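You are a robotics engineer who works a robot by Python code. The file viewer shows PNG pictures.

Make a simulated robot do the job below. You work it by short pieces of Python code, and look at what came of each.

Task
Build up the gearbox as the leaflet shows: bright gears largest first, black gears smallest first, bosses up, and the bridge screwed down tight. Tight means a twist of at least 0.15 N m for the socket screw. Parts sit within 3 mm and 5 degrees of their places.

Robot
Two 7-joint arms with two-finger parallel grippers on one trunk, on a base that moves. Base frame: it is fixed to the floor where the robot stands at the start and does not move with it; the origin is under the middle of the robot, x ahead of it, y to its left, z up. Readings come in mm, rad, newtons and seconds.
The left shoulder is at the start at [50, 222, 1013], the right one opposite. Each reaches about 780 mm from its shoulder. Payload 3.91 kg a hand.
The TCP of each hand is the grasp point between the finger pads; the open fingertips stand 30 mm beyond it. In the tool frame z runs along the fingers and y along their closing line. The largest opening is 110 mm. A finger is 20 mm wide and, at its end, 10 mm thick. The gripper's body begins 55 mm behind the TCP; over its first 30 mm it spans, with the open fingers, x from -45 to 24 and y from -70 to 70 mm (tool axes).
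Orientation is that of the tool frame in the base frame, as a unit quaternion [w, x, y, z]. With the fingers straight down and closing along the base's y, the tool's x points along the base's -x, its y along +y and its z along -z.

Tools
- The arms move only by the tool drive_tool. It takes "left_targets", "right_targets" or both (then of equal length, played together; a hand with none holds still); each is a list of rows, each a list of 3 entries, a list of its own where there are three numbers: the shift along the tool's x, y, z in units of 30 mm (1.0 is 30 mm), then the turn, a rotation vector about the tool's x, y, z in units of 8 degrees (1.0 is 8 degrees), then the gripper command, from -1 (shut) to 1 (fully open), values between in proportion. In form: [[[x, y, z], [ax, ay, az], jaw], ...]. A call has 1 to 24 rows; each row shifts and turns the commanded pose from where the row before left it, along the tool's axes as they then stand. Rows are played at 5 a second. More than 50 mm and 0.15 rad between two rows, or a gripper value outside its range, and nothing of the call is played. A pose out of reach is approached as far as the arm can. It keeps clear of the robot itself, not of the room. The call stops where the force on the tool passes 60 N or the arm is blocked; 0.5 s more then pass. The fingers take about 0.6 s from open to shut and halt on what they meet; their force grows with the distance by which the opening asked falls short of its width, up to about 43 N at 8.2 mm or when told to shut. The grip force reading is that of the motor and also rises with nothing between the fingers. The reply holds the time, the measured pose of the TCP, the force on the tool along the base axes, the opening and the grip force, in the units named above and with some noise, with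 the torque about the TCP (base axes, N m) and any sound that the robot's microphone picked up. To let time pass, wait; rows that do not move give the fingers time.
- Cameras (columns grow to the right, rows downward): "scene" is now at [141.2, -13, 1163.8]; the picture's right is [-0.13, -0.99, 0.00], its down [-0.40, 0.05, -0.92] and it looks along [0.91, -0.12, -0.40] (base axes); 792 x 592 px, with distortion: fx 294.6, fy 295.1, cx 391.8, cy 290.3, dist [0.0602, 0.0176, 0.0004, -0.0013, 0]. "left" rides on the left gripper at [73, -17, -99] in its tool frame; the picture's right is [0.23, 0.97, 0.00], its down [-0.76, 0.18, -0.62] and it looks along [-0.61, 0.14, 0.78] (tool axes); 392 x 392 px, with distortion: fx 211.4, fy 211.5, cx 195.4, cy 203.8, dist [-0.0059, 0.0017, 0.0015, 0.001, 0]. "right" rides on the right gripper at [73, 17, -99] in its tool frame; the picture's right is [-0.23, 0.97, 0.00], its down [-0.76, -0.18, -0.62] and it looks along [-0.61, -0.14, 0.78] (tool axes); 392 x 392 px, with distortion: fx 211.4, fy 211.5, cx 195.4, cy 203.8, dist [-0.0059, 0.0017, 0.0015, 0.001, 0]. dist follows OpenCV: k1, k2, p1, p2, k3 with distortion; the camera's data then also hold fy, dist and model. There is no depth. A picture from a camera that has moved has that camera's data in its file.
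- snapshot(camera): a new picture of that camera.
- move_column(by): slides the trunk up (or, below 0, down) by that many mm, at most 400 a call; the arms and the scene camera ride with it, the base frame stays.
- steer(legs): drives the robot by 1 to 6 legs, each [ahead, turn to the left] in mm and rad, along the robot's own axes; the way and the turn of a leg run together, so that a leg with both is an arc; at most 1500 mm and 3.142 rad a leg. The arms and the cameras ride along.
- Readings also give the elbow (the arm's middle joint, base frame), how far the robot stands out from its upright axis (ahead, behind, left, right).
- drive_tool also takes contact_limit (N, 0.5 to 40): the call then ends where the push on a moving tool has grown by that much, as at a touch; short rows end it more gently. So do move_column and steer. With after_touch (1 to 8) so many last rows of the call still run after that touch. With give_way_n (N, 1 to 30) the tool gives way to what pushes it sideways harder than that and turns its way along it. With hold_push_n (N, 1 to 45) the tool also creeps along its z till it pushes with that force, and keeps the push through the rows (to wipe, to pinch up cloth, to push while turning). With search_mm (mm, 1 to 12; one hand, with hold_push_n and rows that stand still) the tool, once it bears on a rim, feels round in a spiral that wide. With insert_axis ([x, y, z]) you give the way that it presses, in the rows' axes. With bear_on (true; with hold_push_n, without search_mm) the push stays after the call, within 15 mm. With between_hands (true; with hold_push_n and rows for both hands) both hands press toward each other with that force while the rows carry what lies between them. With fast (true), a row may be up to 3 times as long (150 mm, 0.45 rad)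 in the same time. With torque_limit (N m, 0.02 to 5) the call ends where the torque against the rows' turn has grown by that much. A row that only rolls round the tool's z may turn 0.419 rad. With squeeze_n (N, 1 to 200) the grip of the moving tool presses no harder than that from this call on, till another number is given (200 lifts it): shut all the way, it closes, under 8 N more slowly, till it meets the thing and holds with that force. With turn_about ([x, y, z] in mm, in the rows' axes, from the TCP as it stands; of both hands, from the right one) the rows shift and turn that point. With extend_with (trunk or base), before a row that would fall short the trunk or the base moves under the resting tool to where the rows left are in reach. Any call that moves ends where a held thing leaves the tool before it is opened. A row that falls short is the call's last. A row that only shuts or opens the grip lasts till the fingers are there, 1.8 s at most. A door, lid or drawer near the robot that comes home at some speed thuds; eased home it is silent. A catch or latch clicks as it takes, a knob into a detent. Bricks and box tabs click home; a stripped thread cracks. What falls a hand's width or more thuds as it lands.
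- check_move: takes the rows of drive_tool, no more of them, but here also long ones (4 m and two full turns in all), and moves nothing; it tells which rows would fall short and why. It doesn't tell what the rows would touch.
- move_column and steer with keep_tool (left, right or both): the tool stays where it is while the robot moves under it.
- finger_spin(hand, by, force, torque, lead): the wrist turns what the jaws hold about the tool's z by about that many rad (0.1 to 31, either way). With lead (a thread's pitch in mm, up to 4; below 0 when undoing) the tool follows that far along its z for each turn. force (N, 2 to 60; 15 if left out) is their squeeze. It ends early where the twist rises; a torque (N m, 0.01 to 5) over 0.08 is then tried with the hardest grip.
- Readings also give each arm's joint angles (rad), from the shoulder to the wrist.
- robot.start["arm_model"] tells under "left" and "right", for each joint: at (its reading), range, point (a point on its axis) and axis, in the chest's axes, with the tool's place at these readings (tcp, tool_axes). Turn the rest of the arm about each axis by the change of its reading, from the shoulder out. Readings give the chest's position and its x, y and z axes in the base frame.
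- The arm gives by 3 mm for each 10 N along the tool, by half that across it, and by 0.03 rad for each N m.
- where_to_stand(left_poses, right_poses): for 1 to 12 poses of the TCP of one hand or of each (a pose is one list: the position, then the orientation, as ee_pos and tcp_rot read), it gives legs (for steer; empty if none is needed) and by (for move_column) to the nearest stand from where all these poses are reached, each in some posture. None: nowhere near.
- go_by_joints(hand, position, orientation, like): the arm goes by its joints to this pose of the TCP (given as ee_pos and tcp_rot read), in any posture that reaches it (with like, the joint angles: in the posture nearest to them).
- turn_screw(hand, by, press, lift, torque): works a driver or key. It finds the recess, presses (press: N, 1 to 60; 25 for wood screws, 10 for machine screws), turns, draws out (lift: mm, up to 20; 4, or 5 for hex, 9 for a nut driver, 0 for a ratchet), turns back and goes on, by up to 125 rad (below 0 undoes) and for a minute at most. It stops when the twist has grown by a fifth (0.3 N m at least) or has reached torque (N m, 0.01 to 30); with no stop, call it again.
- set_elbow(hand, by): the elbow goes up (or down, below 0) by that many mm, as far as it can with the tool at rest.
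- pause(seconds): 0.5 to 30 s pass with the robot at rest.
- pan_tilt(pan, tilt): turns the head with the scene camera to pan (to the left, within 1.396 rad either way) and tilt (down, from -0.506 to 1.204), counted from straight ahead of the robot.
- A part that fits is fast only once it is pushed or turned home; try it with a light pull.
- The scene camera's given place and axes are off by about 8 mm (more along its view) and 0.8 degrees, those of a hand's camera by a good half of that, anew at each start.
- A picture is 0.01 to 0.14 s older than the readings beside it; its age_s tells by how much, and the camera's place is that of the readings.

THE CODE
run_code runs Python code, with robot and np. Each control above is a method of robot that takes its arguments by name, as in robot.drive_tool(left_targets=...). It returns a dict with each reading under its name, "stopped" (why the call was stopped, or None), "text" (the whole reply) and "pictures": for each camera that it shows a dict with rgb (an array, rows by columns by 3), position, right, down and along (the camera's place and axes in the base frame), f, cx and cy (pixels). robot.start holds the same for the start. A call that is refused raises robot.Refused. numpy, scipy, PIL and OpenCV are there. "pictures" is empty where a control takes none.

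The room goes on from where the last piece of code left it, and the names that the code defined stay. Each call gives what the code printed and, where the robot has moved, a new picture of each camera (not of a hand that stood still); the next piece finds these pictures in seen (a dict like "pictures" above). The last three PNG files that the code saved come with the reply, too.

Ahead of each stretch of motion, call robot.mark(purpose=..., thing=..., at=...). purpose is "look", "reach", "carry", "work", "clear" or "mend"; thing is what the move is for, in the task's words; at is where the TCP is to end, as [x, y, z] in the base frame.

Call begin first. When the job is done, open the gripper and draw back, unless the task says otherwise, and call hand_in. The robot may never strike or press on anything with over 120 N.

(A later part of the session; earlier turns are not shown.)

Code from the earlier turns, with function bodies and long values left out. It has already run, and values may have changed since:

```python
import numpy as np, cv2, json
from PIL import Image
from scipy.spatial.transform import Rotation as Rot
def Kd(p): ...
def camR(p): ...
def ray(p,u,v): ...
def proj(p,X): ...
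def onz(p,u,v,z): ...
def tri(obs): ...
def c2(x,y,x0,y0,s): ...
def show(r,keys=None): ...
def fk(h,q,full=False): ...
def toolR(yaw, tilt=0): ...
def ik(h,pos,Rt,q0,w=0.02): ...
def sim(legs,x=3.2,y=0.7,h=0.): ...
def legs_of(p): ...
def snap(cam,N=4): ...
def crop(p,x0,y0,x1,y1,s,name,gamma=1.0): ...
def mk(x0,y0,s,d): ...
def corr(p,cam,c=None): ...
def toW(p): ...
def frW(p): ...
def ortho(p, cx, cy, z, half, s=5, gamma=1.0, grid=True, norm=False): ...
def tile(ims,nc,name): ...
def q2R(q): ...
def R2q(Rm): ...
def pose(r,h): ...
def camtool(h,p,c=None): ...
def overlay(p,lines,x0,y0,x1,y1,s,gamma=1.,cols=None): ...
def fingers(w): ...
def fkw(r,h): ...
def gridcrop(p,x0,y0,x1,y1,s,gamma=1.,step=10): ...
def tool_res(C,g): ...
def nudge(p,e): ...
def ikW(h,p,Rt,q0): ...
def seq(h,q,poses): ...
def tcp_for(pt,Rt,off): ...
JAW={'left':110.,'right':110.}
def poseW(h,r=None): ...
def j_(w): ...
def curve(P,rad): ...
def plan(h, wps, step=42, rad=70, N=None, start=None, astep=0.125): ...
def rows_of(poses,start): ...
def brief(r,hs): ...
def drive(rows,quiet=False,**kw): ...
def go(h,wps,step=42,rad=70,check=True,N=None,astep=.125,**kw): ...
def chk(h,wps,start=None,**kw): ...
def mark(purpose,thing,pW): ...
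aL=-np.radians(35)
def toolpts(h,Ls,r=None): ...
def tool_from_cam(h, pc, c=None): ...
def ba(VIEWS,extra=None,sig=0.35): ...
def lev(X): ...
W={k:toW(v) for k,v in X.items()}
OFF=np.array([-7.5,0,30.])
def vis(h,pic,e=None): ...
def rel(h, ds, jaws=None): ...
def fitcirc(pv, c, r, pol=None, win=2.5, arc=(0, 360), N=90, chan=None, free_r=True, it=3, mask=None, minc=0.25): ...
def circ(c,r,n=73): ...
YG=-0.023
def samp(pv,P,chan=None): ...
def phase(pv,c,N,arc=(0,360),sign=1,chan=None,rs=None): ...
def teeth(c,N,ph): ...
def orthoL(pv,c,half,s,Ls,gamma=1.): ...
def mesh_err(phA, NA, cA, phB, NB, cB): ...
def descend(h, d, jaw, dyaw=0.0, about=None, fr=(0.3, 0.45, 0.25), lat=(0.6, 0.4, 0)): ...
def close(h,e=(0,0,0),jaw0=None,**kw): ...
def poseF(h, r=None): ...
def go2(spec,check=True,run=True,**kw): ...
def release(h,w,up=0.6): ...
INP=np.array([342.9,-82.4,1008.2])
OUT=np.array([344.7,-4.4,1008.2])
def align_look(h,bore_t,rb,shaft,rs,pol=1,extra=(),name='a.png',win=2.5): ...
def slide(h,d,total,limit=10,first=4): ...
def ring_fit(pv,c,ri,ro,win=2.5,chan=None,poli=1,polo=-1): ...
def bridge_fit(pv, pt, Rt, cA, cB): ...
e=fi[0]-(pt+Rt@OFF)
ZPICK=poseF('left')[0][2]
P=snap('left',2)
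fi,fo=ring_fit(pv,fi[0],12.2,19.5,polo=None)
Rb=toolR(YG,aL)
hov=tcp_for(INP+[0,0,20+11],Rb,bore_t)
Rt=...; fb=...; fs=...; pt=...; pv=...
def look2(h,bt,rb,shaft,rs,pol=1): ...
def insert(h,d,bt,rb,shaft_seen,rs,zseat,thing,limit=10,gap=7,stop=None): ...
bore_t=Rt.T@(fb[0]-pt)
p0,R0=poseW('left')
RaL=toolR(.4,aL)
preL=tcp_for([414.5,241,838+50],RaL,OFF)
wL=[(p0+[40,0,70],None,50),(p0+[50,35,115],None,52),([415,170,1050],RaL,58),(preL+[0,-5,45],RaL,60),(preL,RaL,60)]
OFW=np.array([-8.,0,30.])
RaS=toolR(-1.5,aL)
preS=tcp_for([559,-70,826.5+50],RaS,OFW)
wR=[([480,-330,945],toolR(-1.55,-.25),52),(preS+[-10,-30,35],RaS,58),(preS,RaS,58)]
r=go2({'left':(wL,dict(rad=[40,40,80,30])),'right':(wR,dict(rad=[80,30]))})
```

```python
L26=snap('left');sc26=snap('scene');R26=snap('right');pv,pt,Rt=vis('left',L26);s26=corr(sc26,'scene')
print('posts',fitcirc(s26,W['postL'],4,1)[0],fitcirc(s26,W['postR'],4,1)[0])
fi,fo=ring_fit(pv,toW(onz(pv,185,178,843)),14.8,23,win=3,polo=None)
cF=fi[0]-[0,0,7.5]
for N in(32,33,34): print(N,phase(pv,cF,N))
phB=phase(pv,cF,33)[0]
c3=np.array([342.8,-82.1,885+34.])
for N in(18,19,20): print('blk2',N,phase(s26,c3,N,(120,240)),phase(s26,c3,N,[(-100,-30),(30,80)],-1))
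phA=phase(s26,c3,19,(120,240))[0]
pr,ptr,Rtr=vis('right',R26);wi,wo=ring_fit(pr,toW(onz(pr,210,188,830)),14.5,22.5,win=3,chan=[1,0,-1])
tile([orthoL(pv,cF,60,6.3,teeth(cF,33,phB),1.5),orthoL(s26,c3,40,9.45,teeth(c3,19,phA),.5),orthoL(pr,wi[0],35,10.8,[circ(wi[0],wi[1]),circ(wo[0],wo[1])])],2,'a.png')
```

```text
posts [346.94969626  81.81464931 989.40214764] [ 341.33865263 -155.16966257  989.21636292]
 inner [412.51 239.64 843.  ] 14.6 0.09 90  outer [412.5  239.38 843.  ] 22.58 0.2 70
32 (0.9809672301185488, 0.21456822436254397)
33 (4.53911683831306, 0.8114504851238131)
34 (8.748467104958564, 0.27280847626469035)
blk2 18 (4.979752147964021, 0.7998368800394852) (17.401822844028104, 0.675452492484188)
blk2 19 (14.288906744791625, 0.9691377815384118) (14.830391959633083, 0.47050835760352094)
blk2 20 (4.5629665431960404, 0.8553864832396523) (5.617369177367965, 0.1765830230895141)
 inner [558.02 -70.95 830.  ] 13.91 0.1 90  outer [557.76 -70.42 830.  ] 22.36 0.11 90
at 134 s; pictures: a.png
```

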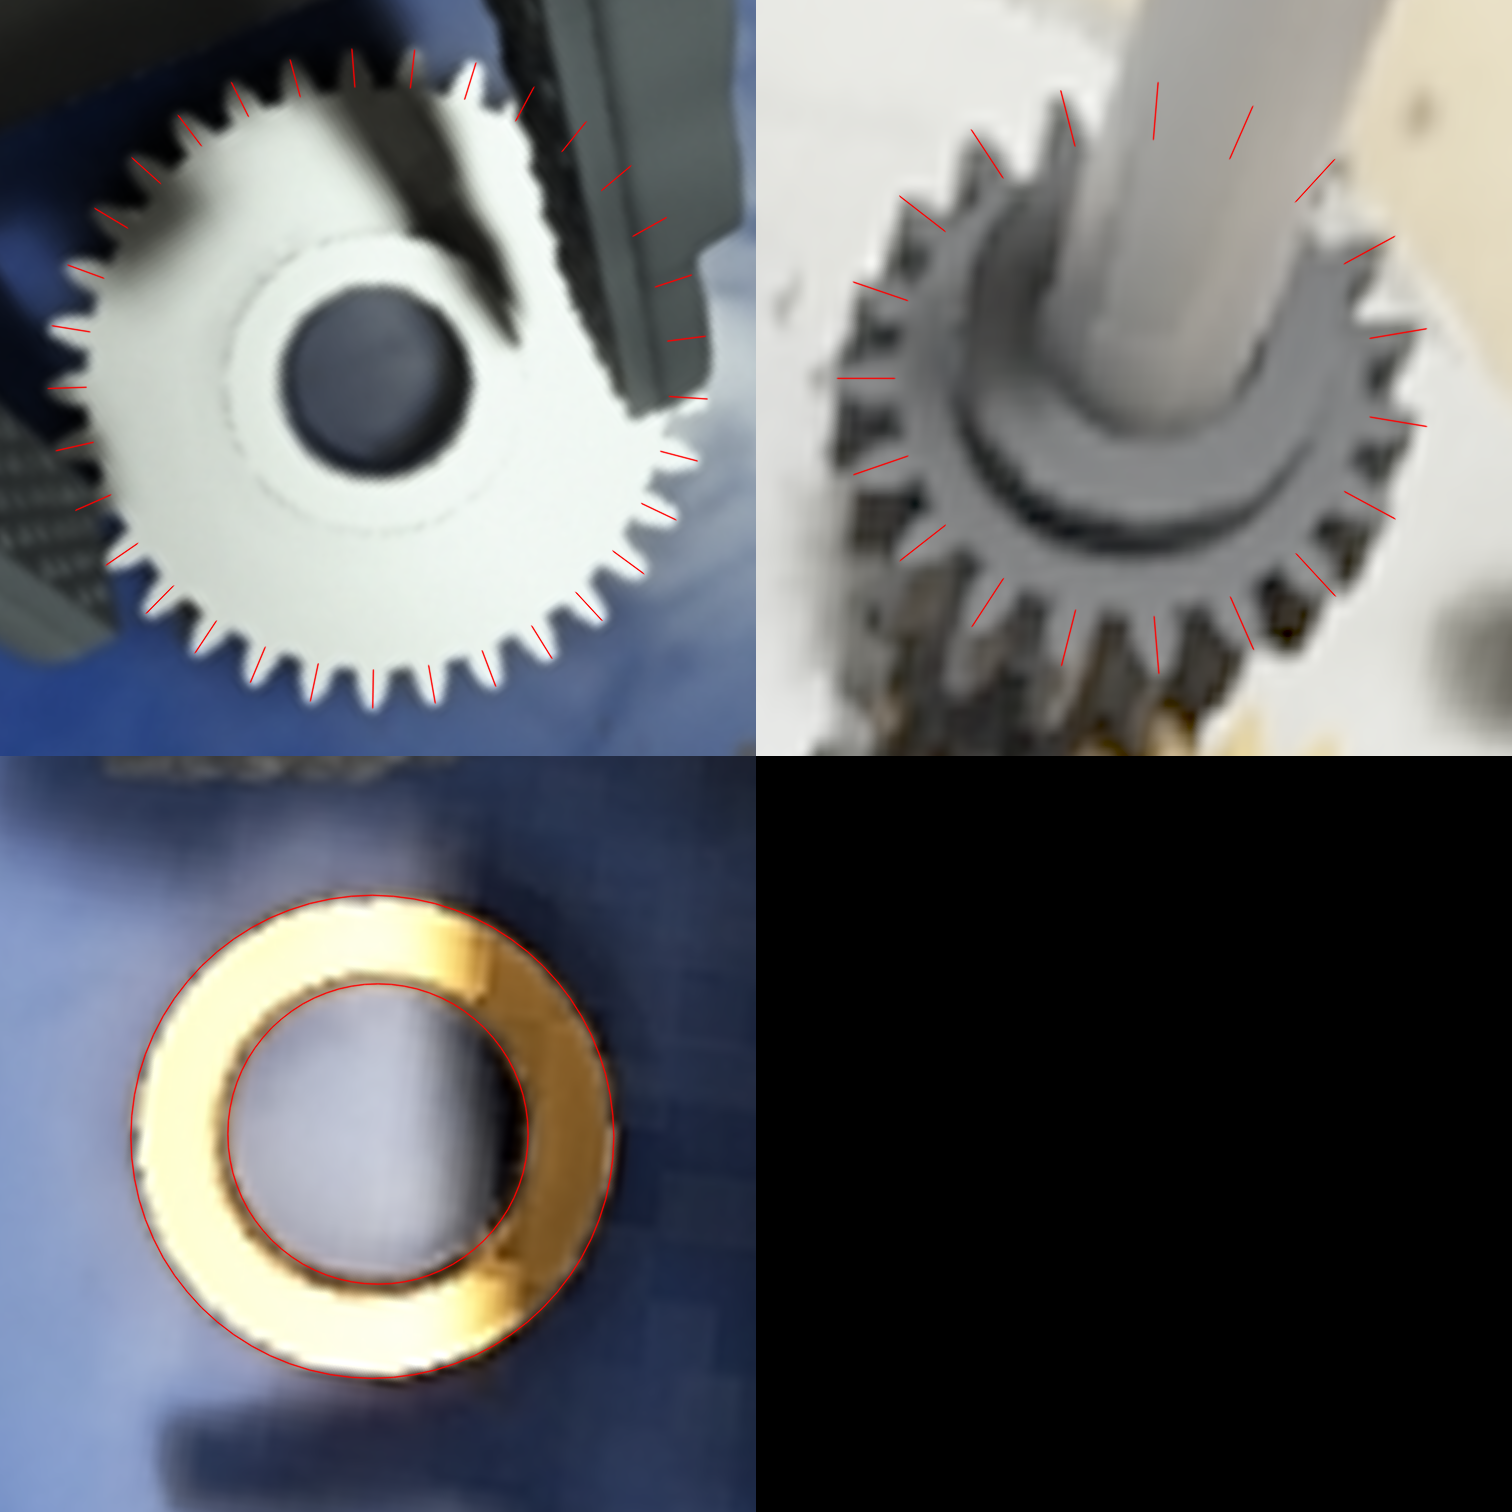

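```python
def yaw_of(Rt): return float(Rot.from_matrix(Rt@np.diag([-1.,1,-1])).as_euler('ZYX')[0])
def desc_rows(h,d,jaw,dyaw=0.,about=None,fr=(.3,.45,.25),lat=(.6,.4,0)):
    p0,R0=poseW(h);about=np.zeros(3) if about is None else np.array(about,float);poses=[];j0=JAW[h];a=b=0
    for f,l in zip(fr,lat):
        a+=f;b+=l;Rk=Rot.from_euler('z',dyaw*b).as_matrix()@R0
        poses.append((p0+R0@about+np.array([d[0]*b,d[1]*b,d[2]*a])-Rk@about,Rk,j0+(jaw-j0)*a))
    return rows_of(poses,(p0,R0))
phA=14.5
need=mesh_err(phA,19,INP,phB+np.degrees(YG-yaw_of(Rt)),33,OUT);print('need',need)
dL=fi[0]-(pt+Rt@OFF);dL[2]=867.8-poseF('left')[0][2]
dR=wo[0]-(ptr+Rtr@OFW);dR[2]=857-poseF('right')[0][2];print(dL,dR)
mark('reach','second bright gear',pt+dL)
r=drive({'left':desc_rows('left',dL,58,np.radians(-need),OFF),'right':desc_rows('right',dR,55)})
P=snap('left',2);pv,pt,Rt=vis('left',P);fi,fo=ring_fit(pv,fi[0],14.6,22.6,win=3.5,polo=None)
eL=fi[0]-(pt+Rt@OFF);eL[2]=867.0-poseF('left')[0][2]
P=snap('right',2);pr,ptr,Rtr=vis('right',P);wi,wo=ring_fit(pr,wo[0],14,22.4,win=3.5,chan=[1,0,-1])
eR=wo[0]-(ptr+Rtr@OFW);eR[2]=856.0-poseF('right')[0][2];print(eL,eR)
tile([overlay(pv,[circ(fi[0],fi[1]),circ(fo[0],fo[1])],130,120,280,250,5,1.),overlay(pr,[circ(wi[0],wi[1]),circ(wo[0],wo[1])],130,120,280,250,5,1.)],2,'a.png')
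```

```text
need -1.8176926943591938
[ -0.80705905  -2.54136031 -50.06165561] [  1.68865978   0.26333506 -51.471718  ]
t 135.1 stopped: None
  left [425.  242.5 866.7] yaw,tilt,roll [ 24.3 -35.2  -0. ] F [-0.6  1.3  0.6] T [-0.02  0.    0.02] w 58.4 g 0.1 q [1.41, 0.768, -1.689, 1.299, 2.016, -1.681, 0.934]
  right [557.6 -80.1 856.6] yaw,tilt,roll [-85.8 -35.3   0.1] F [ 0.4 -0.9 -0.3] T [0.03 0.02 0.01] w 54.5 g 0.1 q [1.445, 0.424, -1.801, 1.012, -0.894, 1.028, -1.314]
  > left joints allow a turn about the tool's z of: [4.014, -2.094]
  > right joints allow a turn about the tool's z of: [4.712, -1.745]
  chest [   0.3   -0.3 1136.1]
 inner [411.09 237.86 843.  ] 14.65 0.11 90  outer [410.93 238.22 843.  ] 22.54 0.12 83
 inner [558.42 -70.08 830.  ] 14.08 0.1 90  outer [558.18 -69.82 830.  ] 22.3 0.11 90
[-0.94996622  1.71802777 -0.79854205] [ 0.72513978 -1.41254946 -1.01607308]
at 135 s; pictures: scene, right, left, a.png
```

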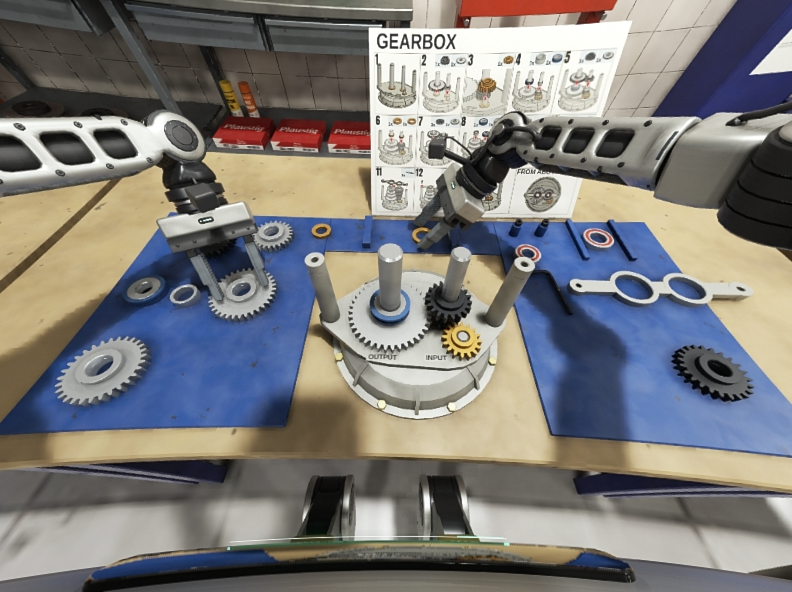

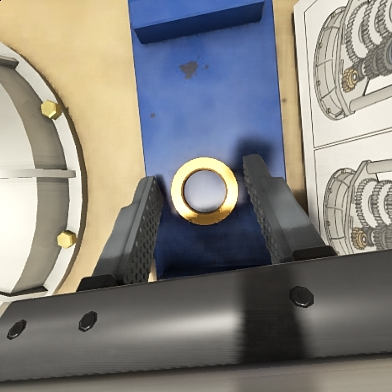

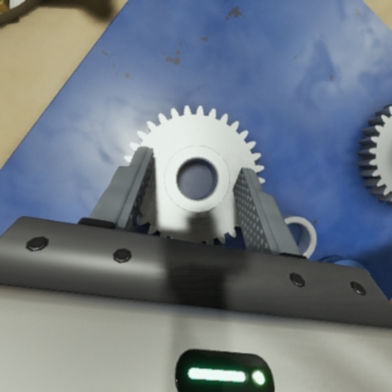

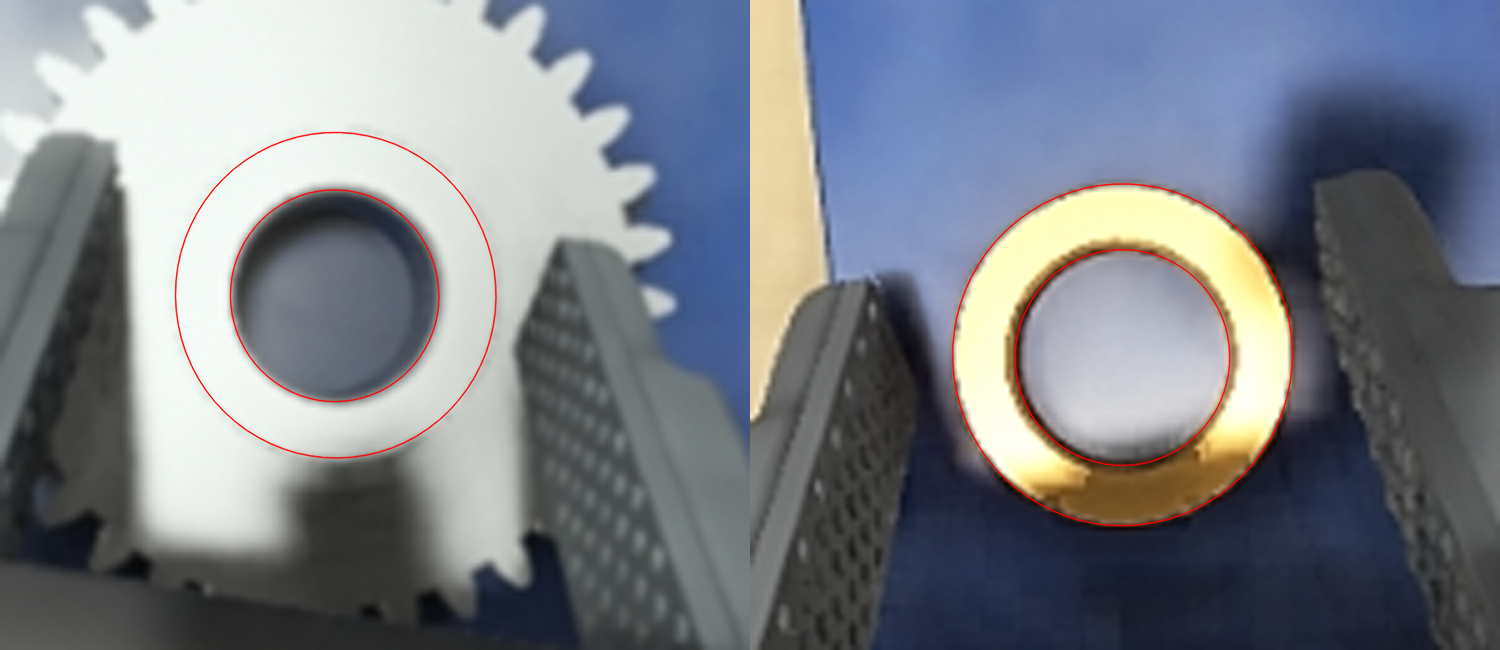

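```python
def crow(h,e): return rel(h,[e,[0,0,0],[0,0,0]],[JAW[h]-4,0,0])
r=drive({'left':crow('left',eL*[.85,.85,.7]),'right':crow('right',eR*.85)})
ZPICK=poseF('left')[0][2];ZW2=poseF('right')[0][2]
P=snap('left',2);pv,pt,Rt=vis('left',P);fi,fo=ring_fit(pv,fi[0],14.6,22.6,polo=None);bore_t=Rt.T@(fi[0]-pt)
phB=phase(pv,fi[0]-[0,0,7.5],33,(140,270));print(bore_t,ZPICK,ZW2,phB)
assert 42<r['left_gripper_width']<48
need=mesh_err(phA,19,INP,phB[0]+np.degrees(YG-yaw_of(Rt)),33,OUT);print('need',need)
Rb=toolR(YG+np.radians(need),aL);hov=tcp_for(OUT+[-1.5,0,20+11],Rb,bore_t);p0,R0=poseW('left')
mark('carry','second bright gear',hov)
r=go('left',[(p0+[0,0,100],None,None),([395,175,1090],toolR(.25,aL),None),(hov+[5,30,20],Rb,None),(hov,Rb,None)],step=36,rad=[60,70,25])
if r: pv,pt,Rt,fb,fs,fo,fL,fR=align_look('left',bore_t,14.7,OUT,11.6)
```

```text
t 136.0 stopped: None
  left [423.5 243.9 867.2] yaw,tilt,roll [ 24.4 -35.1   0. ] F [-1.6 -0.4  2.9] T [-0.    0.03 -0.06] w 45.5 g 43.0 q [1.408, 0.77, -1.689, 1.297, 2.016, -1.682, 0.932]
  right [557.2 -82.  856.1] yaw,tilt,roll [-85.8 -35.3   0.1] F [ 0.1 -0.8  0.2] T [0.01 0.   0.02] w 42.3 g 43.2 q [1.443, 0.426, -1.799, 1.011, -0.895, 1.028, -1.316]
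  > left joints allow a turn about the tool's z of: [4.014, -2.094]
  > right joints allow a turn about the tool's z of: [4.712, -1.745]
  chest [   0.2   -0.5 1136.1]
 inner [412.14 236.22 843.  ] 14.59 0.21 90  outer [411.63 236.43 843.  ] 22.98 0.21 49
[-4.30228187 -0.29028222 26.24345989] 867.7154452576668 856.5532458843046 (4.533665266857368, 0.9572653245852295)
need 0.051504027764870196
t 139.1 stopped: None
  left [ 355.    -6.2 1061.1] yaw,tilt,roll [ -1.  -34.9   0.4] F [ 0.2 -0.7 -6.6] T [ 0.01 -0.07  0.01] w 45.5 g 43.1 q [1.789, 0.166, -1.588, 1.353, 2.358, -1.854, 1.278]
  > left joints allow a turn about the tool's z of: [4.363, -2.094]
  chest [   0.2   -1.7 1131. ]
tcp [ 354.1   -5.9 1060.1] [ 355.3   -6.4 1061.5]
bore ([342.37, -5.39, 1036.13], 14.99, 0.1, 78)
shaft ([342.24, -6.01, 1008.2], 11.57, 0.09, 90)
other ([340.42, -83.3, 1008.2], 8.68, 0.09, 90)
posts ([344.21, 79.8, 991.2], 10.87, 0.1, 90) ([338.6, -156.37, 991.2], 11.03, 0.1, 65)
at 139 s; pictures: scene, right, left, a.png
```

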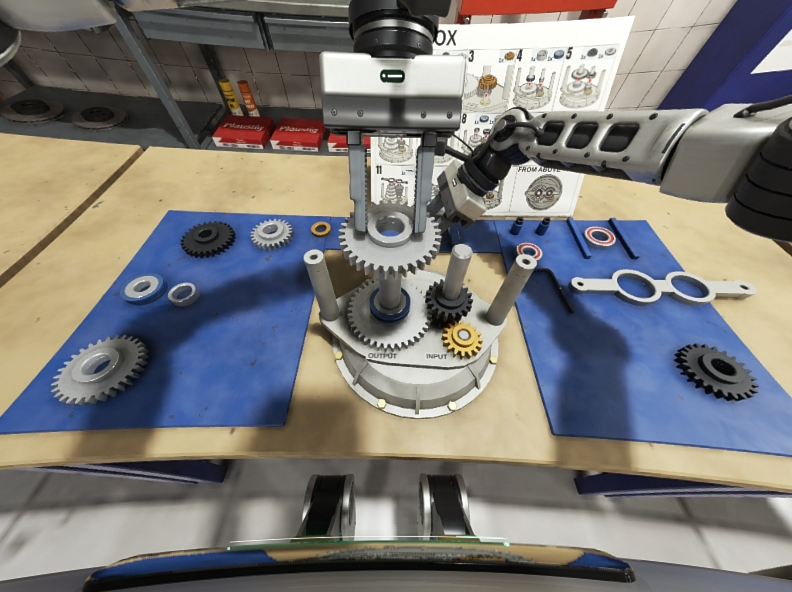

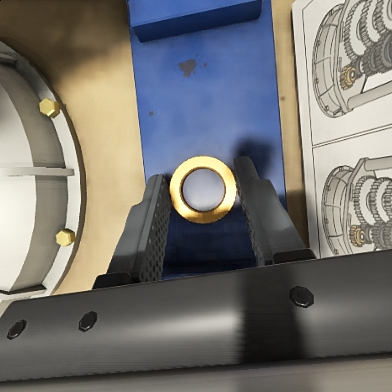

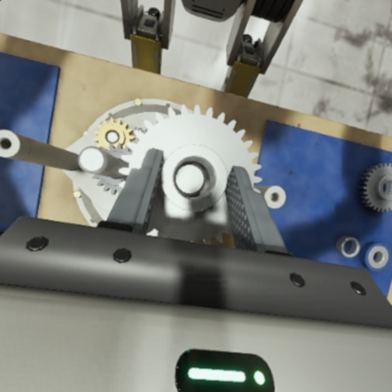

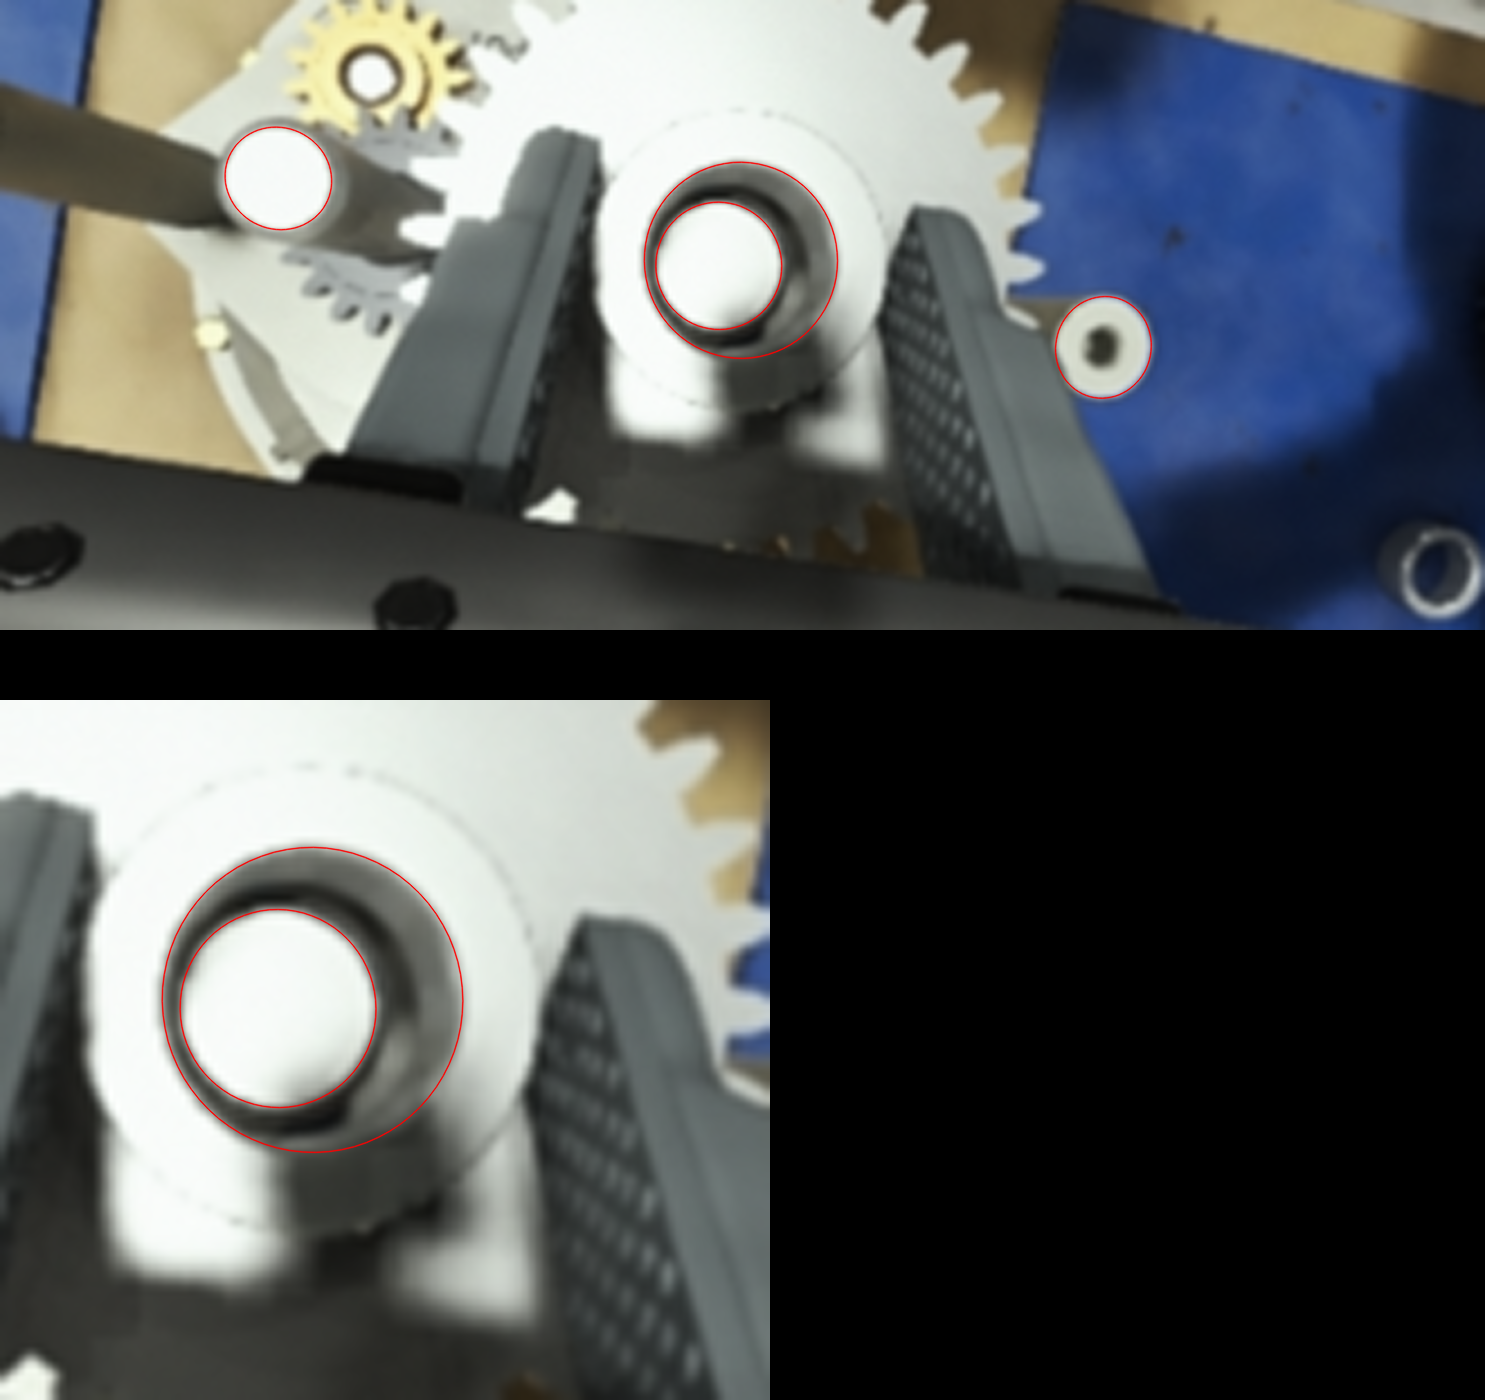

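```python
d=fs[0]-fb[0];bore_t=Rt.T@(fb[0]-pt)
r=insert('left',d,bore_t,15,fs[0],11.6,ZPICK+83,'second bright gear',limit=13)
print('rise over pick',poseF('left')[0][2]-ZPICK)
crop(snap('scene',2),330,250,500,370,8,'a.png',.8)
```

```text
t 144.7 stopped: stopped in row 24 (left hand): the force on the tool changed by as much as was asked; the commanded pose now lies on the row's line, as far along as the tool got
  left [354.7  -6.1 950.8] yaw,tilt,roll [ -1.2 -35.2   0.1] F [-2.6  1.7 -4. ] T [-0.05  0.07 -0.01] w 45.5 g 43.1 q [1.59, 0.169, -1.7, 1.388, 2.182, -1.684, 1.192]
  > left joints allow a turn about the tool's z of: [4.363, -2.094]
  > stopped in row 24 (left hand): the force on the tool changed by as much as was asked; the commanded pose now lies on the row's line, as far along as the tool got
  chest [  -0.2    0.2 1136.2]
z [355.   -6.  950.5]
rise over pick 82.8234949492437
at 145 s; pictures: scene, left, a.png
```

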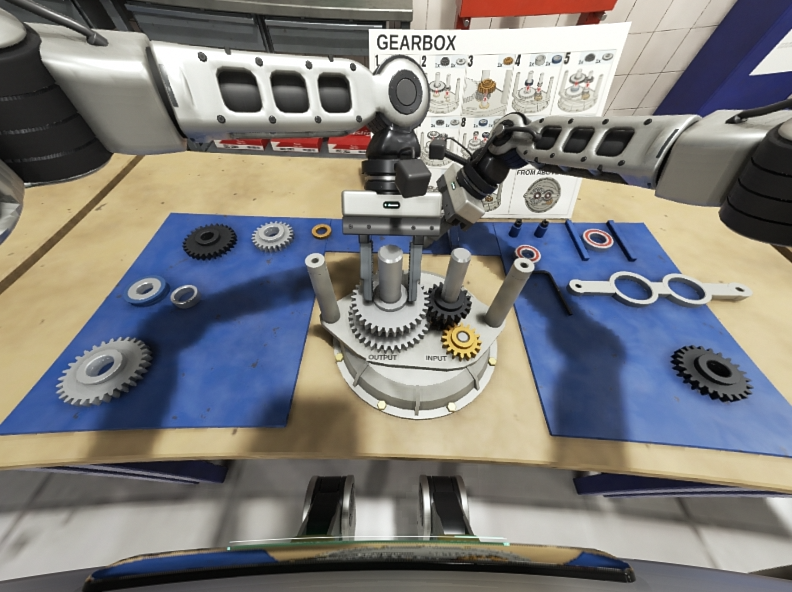

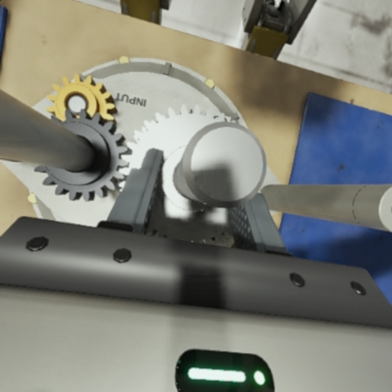

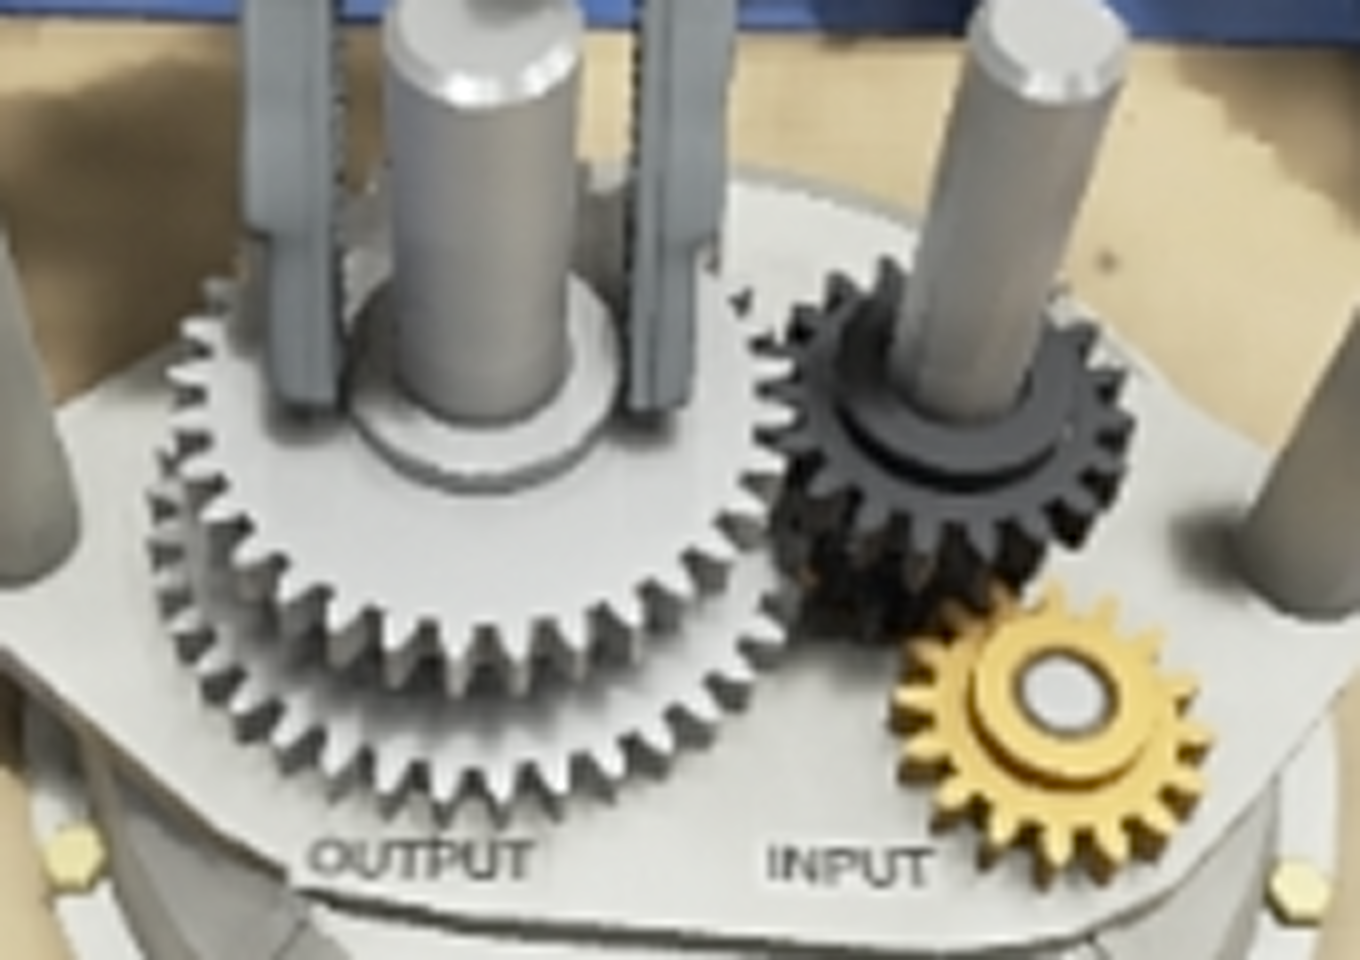

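```python
P=snap('right',2);pr,ptr,Rtr=vis('right',P);wi,wo=ring_fit(pr,ptr+Rtr@OFW+[0,0,3],14,22.4,win=3,chan=[1,0,-1]);w2_t=Rtr.T@(wo[0]-ptr);print(w2_t)
mark('clear','second bright gear',poseW('left')[0]+[35,0,65])
r=release('left',57)
p0,R0=poseW('left');RaL=toolR(1.5,aL);preL=tcp_for([570,134,826.5+50],RaL,OFW)
wL=[(p0+[35,0,65],None,57),([450,70,1040],toolR(.5,aL),54),(preL+[-15,-5,60],RaL,52),(preL,RaL,52)]
p1,R1=poseW('right');Rb=toolR(YG,aL);hov=tcp_for(OUT+[-1,0,6+11],Rb,w2_t)
wR=[(p1+[0,-3,110],None,None),([470,-75,1065],toolR(-.8,aL),None),(hov+[20,-10,16],toolR(YG-.08,aL),None),(hov,Rb,None)]
mark('carry','large brass washer for the output shaft',hov)
r=go2({'left':(wL,dict(rad=[40,70,40],astep=.135)),'right':(wR,dict(rad=[50,60,20],astep=.135))})
if r: pv,pt,Rt,fb,fs,fo,fL,fR=align_look('right',w2_t,14.8,OUT,11.6)
```

```text
inner [559.57 -71.15 830.87] 14.12 0.1 90  outer [559.38 -70.88 830.87] 22.31 0.1 90
[-6.53794786 -0.17797616 27.35967872]
t 146.2 stopped: None
  left [355.2  -6.3 951.2] yaw,tilt,roll [ -1.2 -35.2   0.1] F [ 0.4 -0.6  0.4] T [ 0.02  0.01 -0.04] w 56.7 g 0.1 q [1.59, 0.169, -1.698, 1.388, 2.182, -1.686, 1.192]
  > left joints allow a turn about the tool's z of: [4.363, -2.094]
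  chest [  -0.     0.1 1136.4]
rows {'left': 16, 'right': 15}
t 149.9 stopped: None
  left [572.1 146.2 903.4] yaw,tilt,roll [ 86.3 -35.2  -0.1] F [ 0.2 -0.2 -0.1] T [0.01 0.01 0.  ] w 52.7 g 0.1 q [1.463, 0.538, -1.674, 0.972, 2.192, -1.206, 1.773]
  right [ 354.8   -5.1 1049.5] yaw,tilt,roll [ -1.3 -35.    0. ] F [ 0.2 -0.2 -0.4] T [-0.01  0.03  0.02] w 42.3 g 43.3 q [1.763, 0.216, -1.63, 1.41, -0.799, 1.784, -1.859]
  > left joints allow a turn about the tool's z of: [4.887, -1.396]
  > right joints allow a turn about the tool's z of: [5.411, -1.222]
  chest [   0.4    0.4 1142.3]
tcp [ 356.2   -4.1 1050.8] [ 355.6   -4.4 1049.4]
bore ([345.92, -4.04, 1024.69], 15.27, 0.1, 90)
shaft ([343.72, -4.99, 1008.2], 11.74, 0.1, 90)
other ([341.92, -83.47, 1008.2], 8.95, 0.18, 90)
posts ([345.77, 81.51, 991.2], 10.87, 0.01, 90) ([340.13, -156.6, 991.2], 10.96, 0.1, 90)
at 150 s; pictures: scene, right, left, a.png
```

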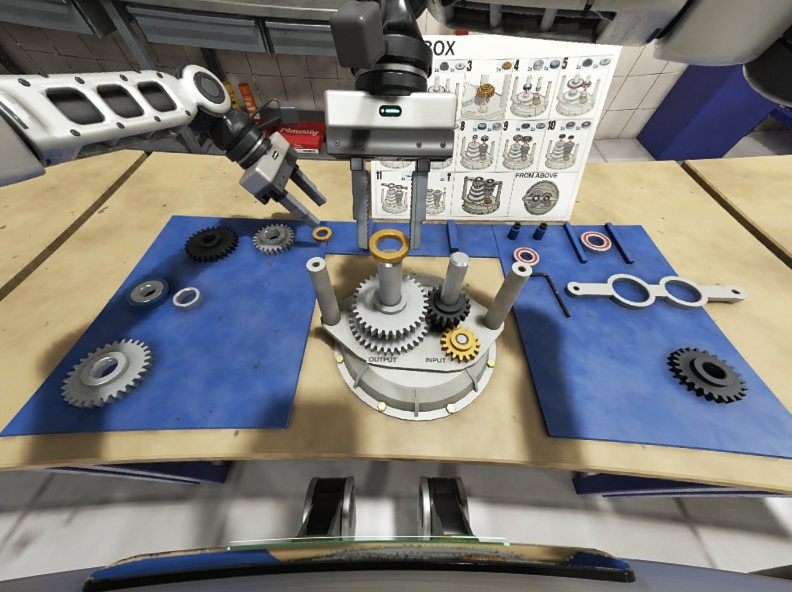

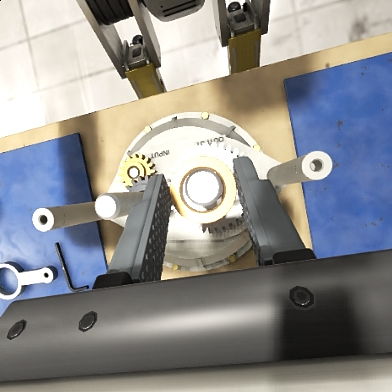

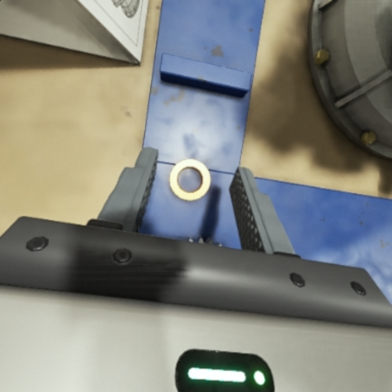

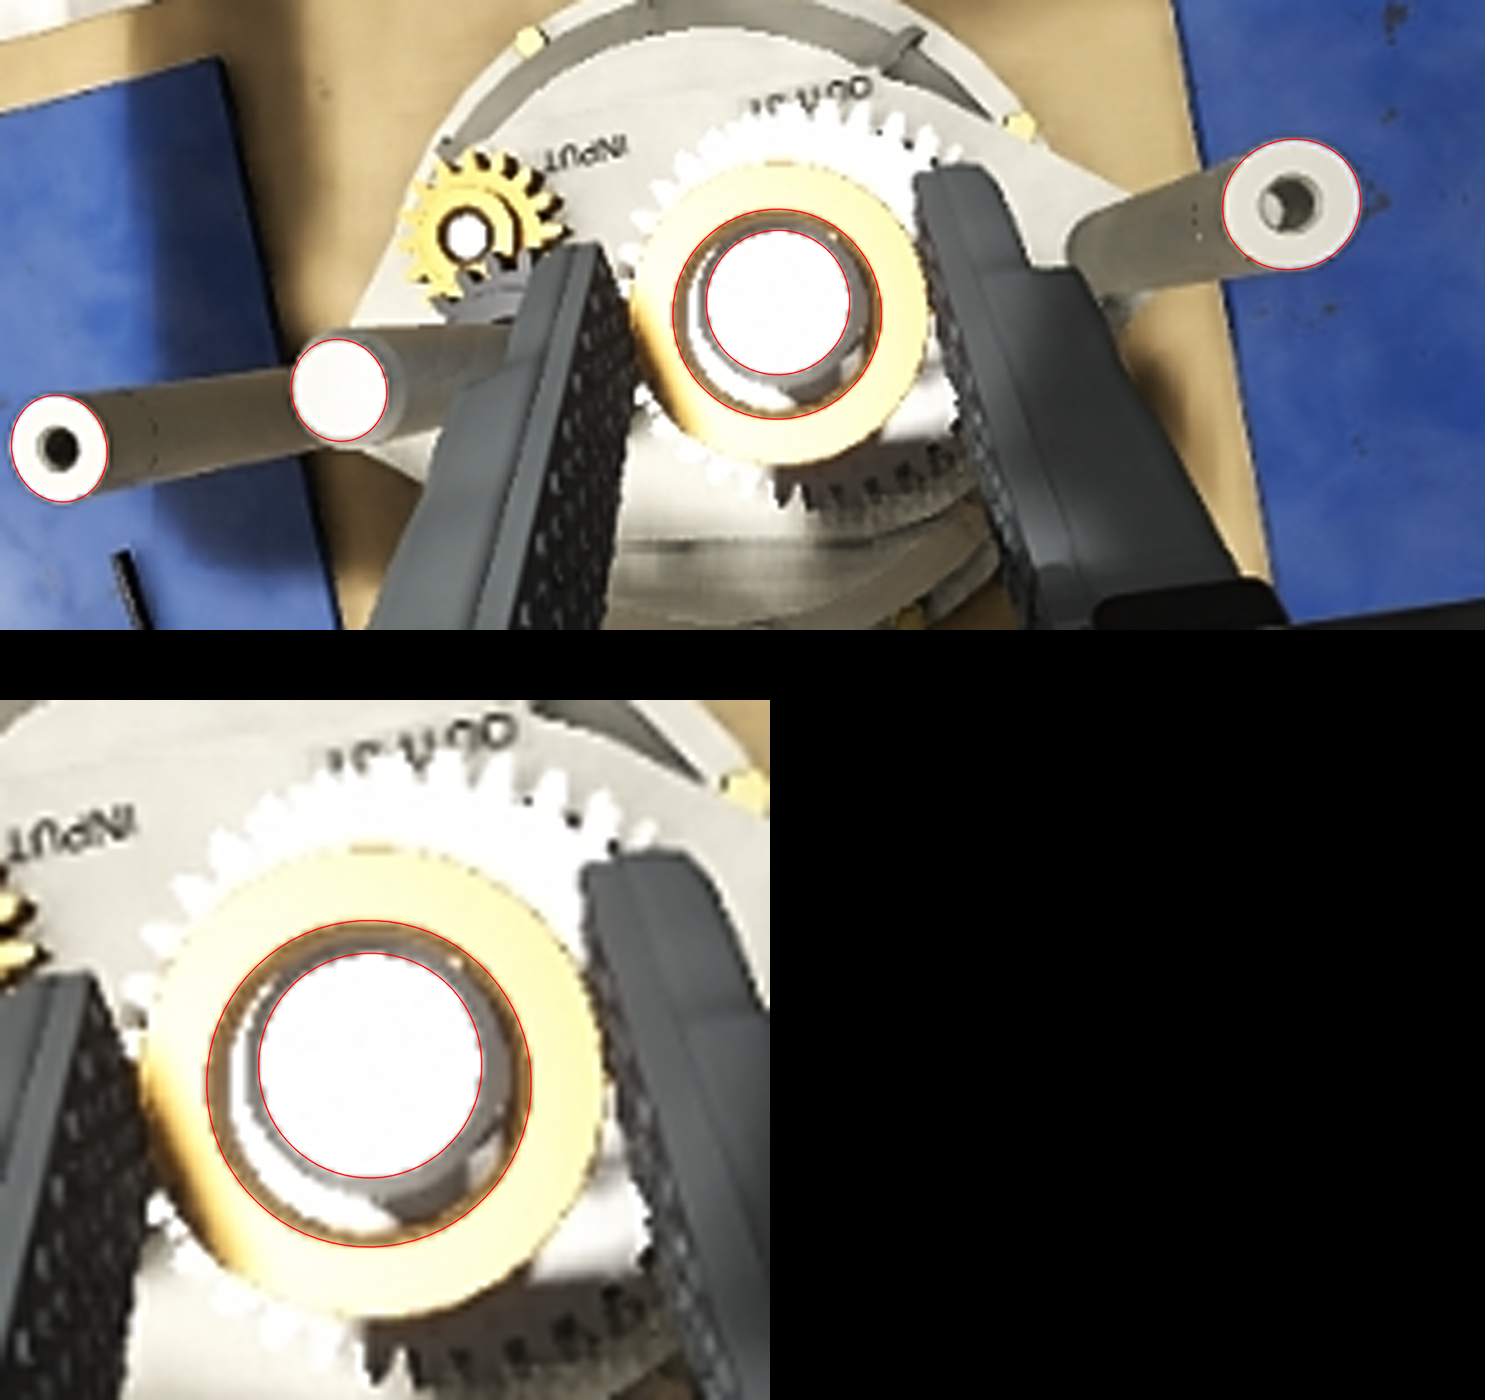

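```python
d=fs[0]-fb[0];w2_t=Rt.T@(fb[0]-pt)
r=insert('right',d,w2_t,15.2,fs[0],11.7,ZW2+103,'large brass washer for the output shaft',limit=8)
print('rise over pick',poseF('right')[0][2]-ZW2)
crop(snap('scene',2),330,250,500,370,8,'a.png',.8)
```

```text
bore [ 343.28   -3.54 1017.3 ] 15.16 0.1 shaft [ 344.05   -3.67 1008.2 ] 11.84 0.12
left over [ 0.77 -0.13  0.  ] True
t 155.1 stopped: stopped in row 19 (right hand): the force on the tool changed by as much as was asked; the commanded pose now lies on the row's line, as far along as the tool got
  right [353.9  -6.1 959.4] yaw,tilt,roll [ -1.5 -35.2  -0.1] F [-0.4 -1.8  1. ] T [-0.02  0.07  0.02] w 42.3 g 43.2 q [1.632, 0.218, -1.731, 1.44, -0.916, 1.648, -1.923]
  > right joints allow a turn about the tool's z of: [5.411, -1.222]
  > stopped in row 19 (right hand): the force on the tool changed by as much as was asked; the commanded pose now lies on the row's line, as far along as the tool got
  chest [  -1.2   -1.4 1138.3]
z [353.5  -6.2 959.6]
rise over pick 103.06405018632847
at 155 s; pictures: scene, right, a.png
```

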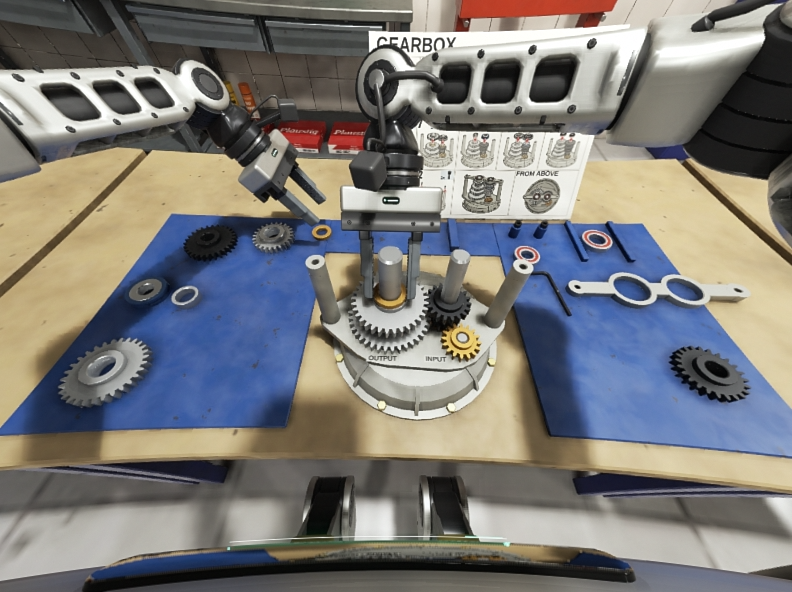

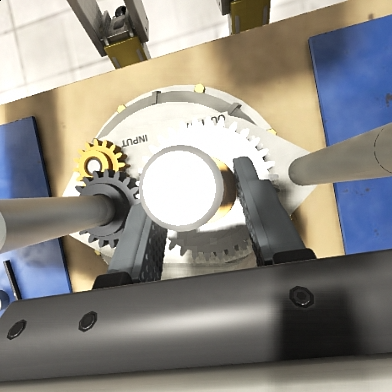

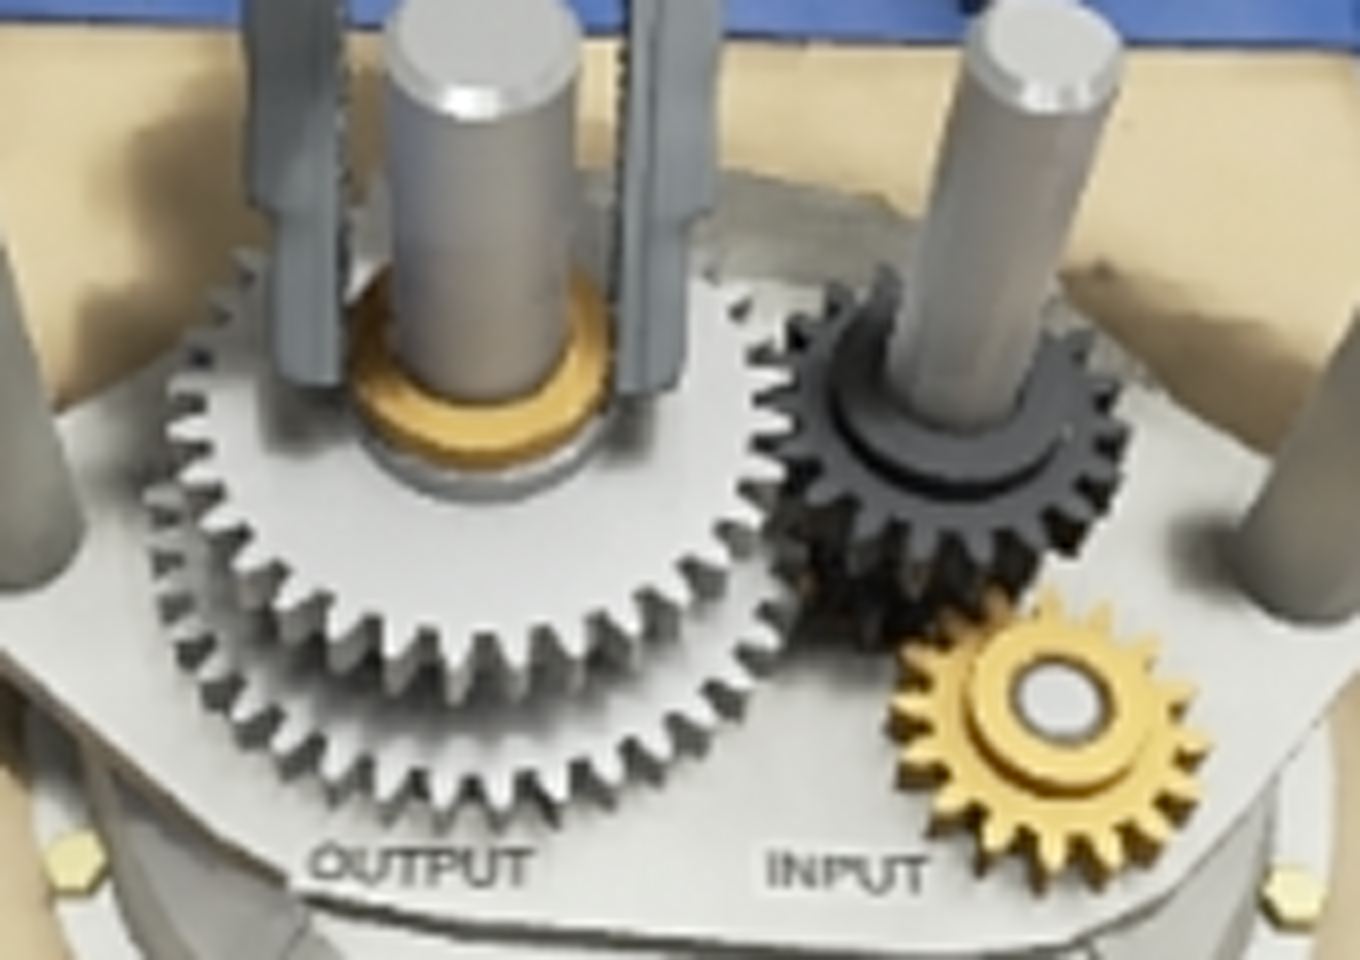

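```python
mark('clear','large brass washer',poseW('right')[0]+[35,0,60])
r=release('right',54)
P=snap('left',2);pv,pt,Rt=vis('left',P);wi,wo=ring_fit(pv,toW(onz(pv,189.5,180,830.5)),11.5,19.3,win=3,chan=[1,0,-1])
dL=wo[0]-(pt+Rt@OFW);dL[2]=857.3-poseF('left')[0][2];print(dL)
pl,Rl=poseW('left');wL=[(pl+[dL[0],dL[1],dL[2]*.5],Rl,50),(pl+dL,Rl,49)]
p0,R0=poseW('right');RaR=toolR(-.45,aL);preR=tcp_for([286,-440.7,838+50],RaR,OFF)
wR=[(p0+[35,0,60],None,54),(p0+[45,-30,108],None,54),([335,-340,1055],RaR,54),(preR,RaR,54)]
mark('reach','small brass washer for the input shaft',pl+dL)
r=go2({'left':(wL,dict(rad=10)),'right':(wR,dict(rad=[35,35,110]))})
P=snap('left',2);pv,pt,Rt=vis('left',P);wi,wo=ring_fit(pv,wo[0],11.3,19.3,win=3.5,chan=[1,0,-1])
eL=wo[0]-(pt+Rt@OFW);eL[2]=856.2-poseF('left')[0][2];print(eL)
Image.fromarray(overlay(pv,[circ(wi[0],wi[1]),circ(wo[0],wo[1])],130,120,280,250,5,1.)).save('a.png')
```

```text
t 156.0 stopped: None
  right [355.4  -4.1 960.2] yaw,tilt,roll [ -1.7 -35.1  -0.2] F [-0.  -0.8  0.1] T [-0.01 -0.03 -0.02] w 54.3 g 0.0 q [1.632, 0.216, -1.731, 1.436, -0.916, 1.649, -1.925]
  > right joints allow a turn about the tool's z of: [5.411, -1.222]
  chest [  -0.9   -1.3 1138.4]
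 inner [568.11 133.44 830.5 ] 10.48 0.1 90  outer [567.91 133.09 830.5 ] 19.62 0.1 90
[ -1.55771813  -1.78074688 -46.19403663]
rows {'left': 2, 'right': 16}
t 159.7 stopped: None
  left [568.9 144.4 857.5] yaw,tilt,roll [ 86.1 -35.   -0.1] F [ 0.   0.5 -0.5] T [-0.    0.01 -0.02] w 49.7 g 0.1 q [1.386, 0.515, -1.663, 0.93, 2.175, -1.166, 1.726]
  right [ 296.7 -447.8  915.6] yaw,tilt,roll [-25.1 -35.1   0.5] F [ 0.8  0.5 -0.3] T [0.02 0.02 0.  ] w 54.3 g 0.0 q [1.648, 1.419, -1.862, 1.559, -1.215, 1.866, -2.548]
  > left joints allow a turn about the tool's z of: [4.712, -1.396]
  > right joints allow a turn about the tool's z of: [5.585, -0.349]
  chest [  -0.1    0.2 1134.3]
 inner [569.26 132.59 830.5 ] 10.78 0.0 90  outer [569.07 132.29 830.5 ] 19.57 0.09 90
[ 0.42131828 -0.85470743 -1.50927751]
at 160 s; pictures: scene, right, left, a.png
```

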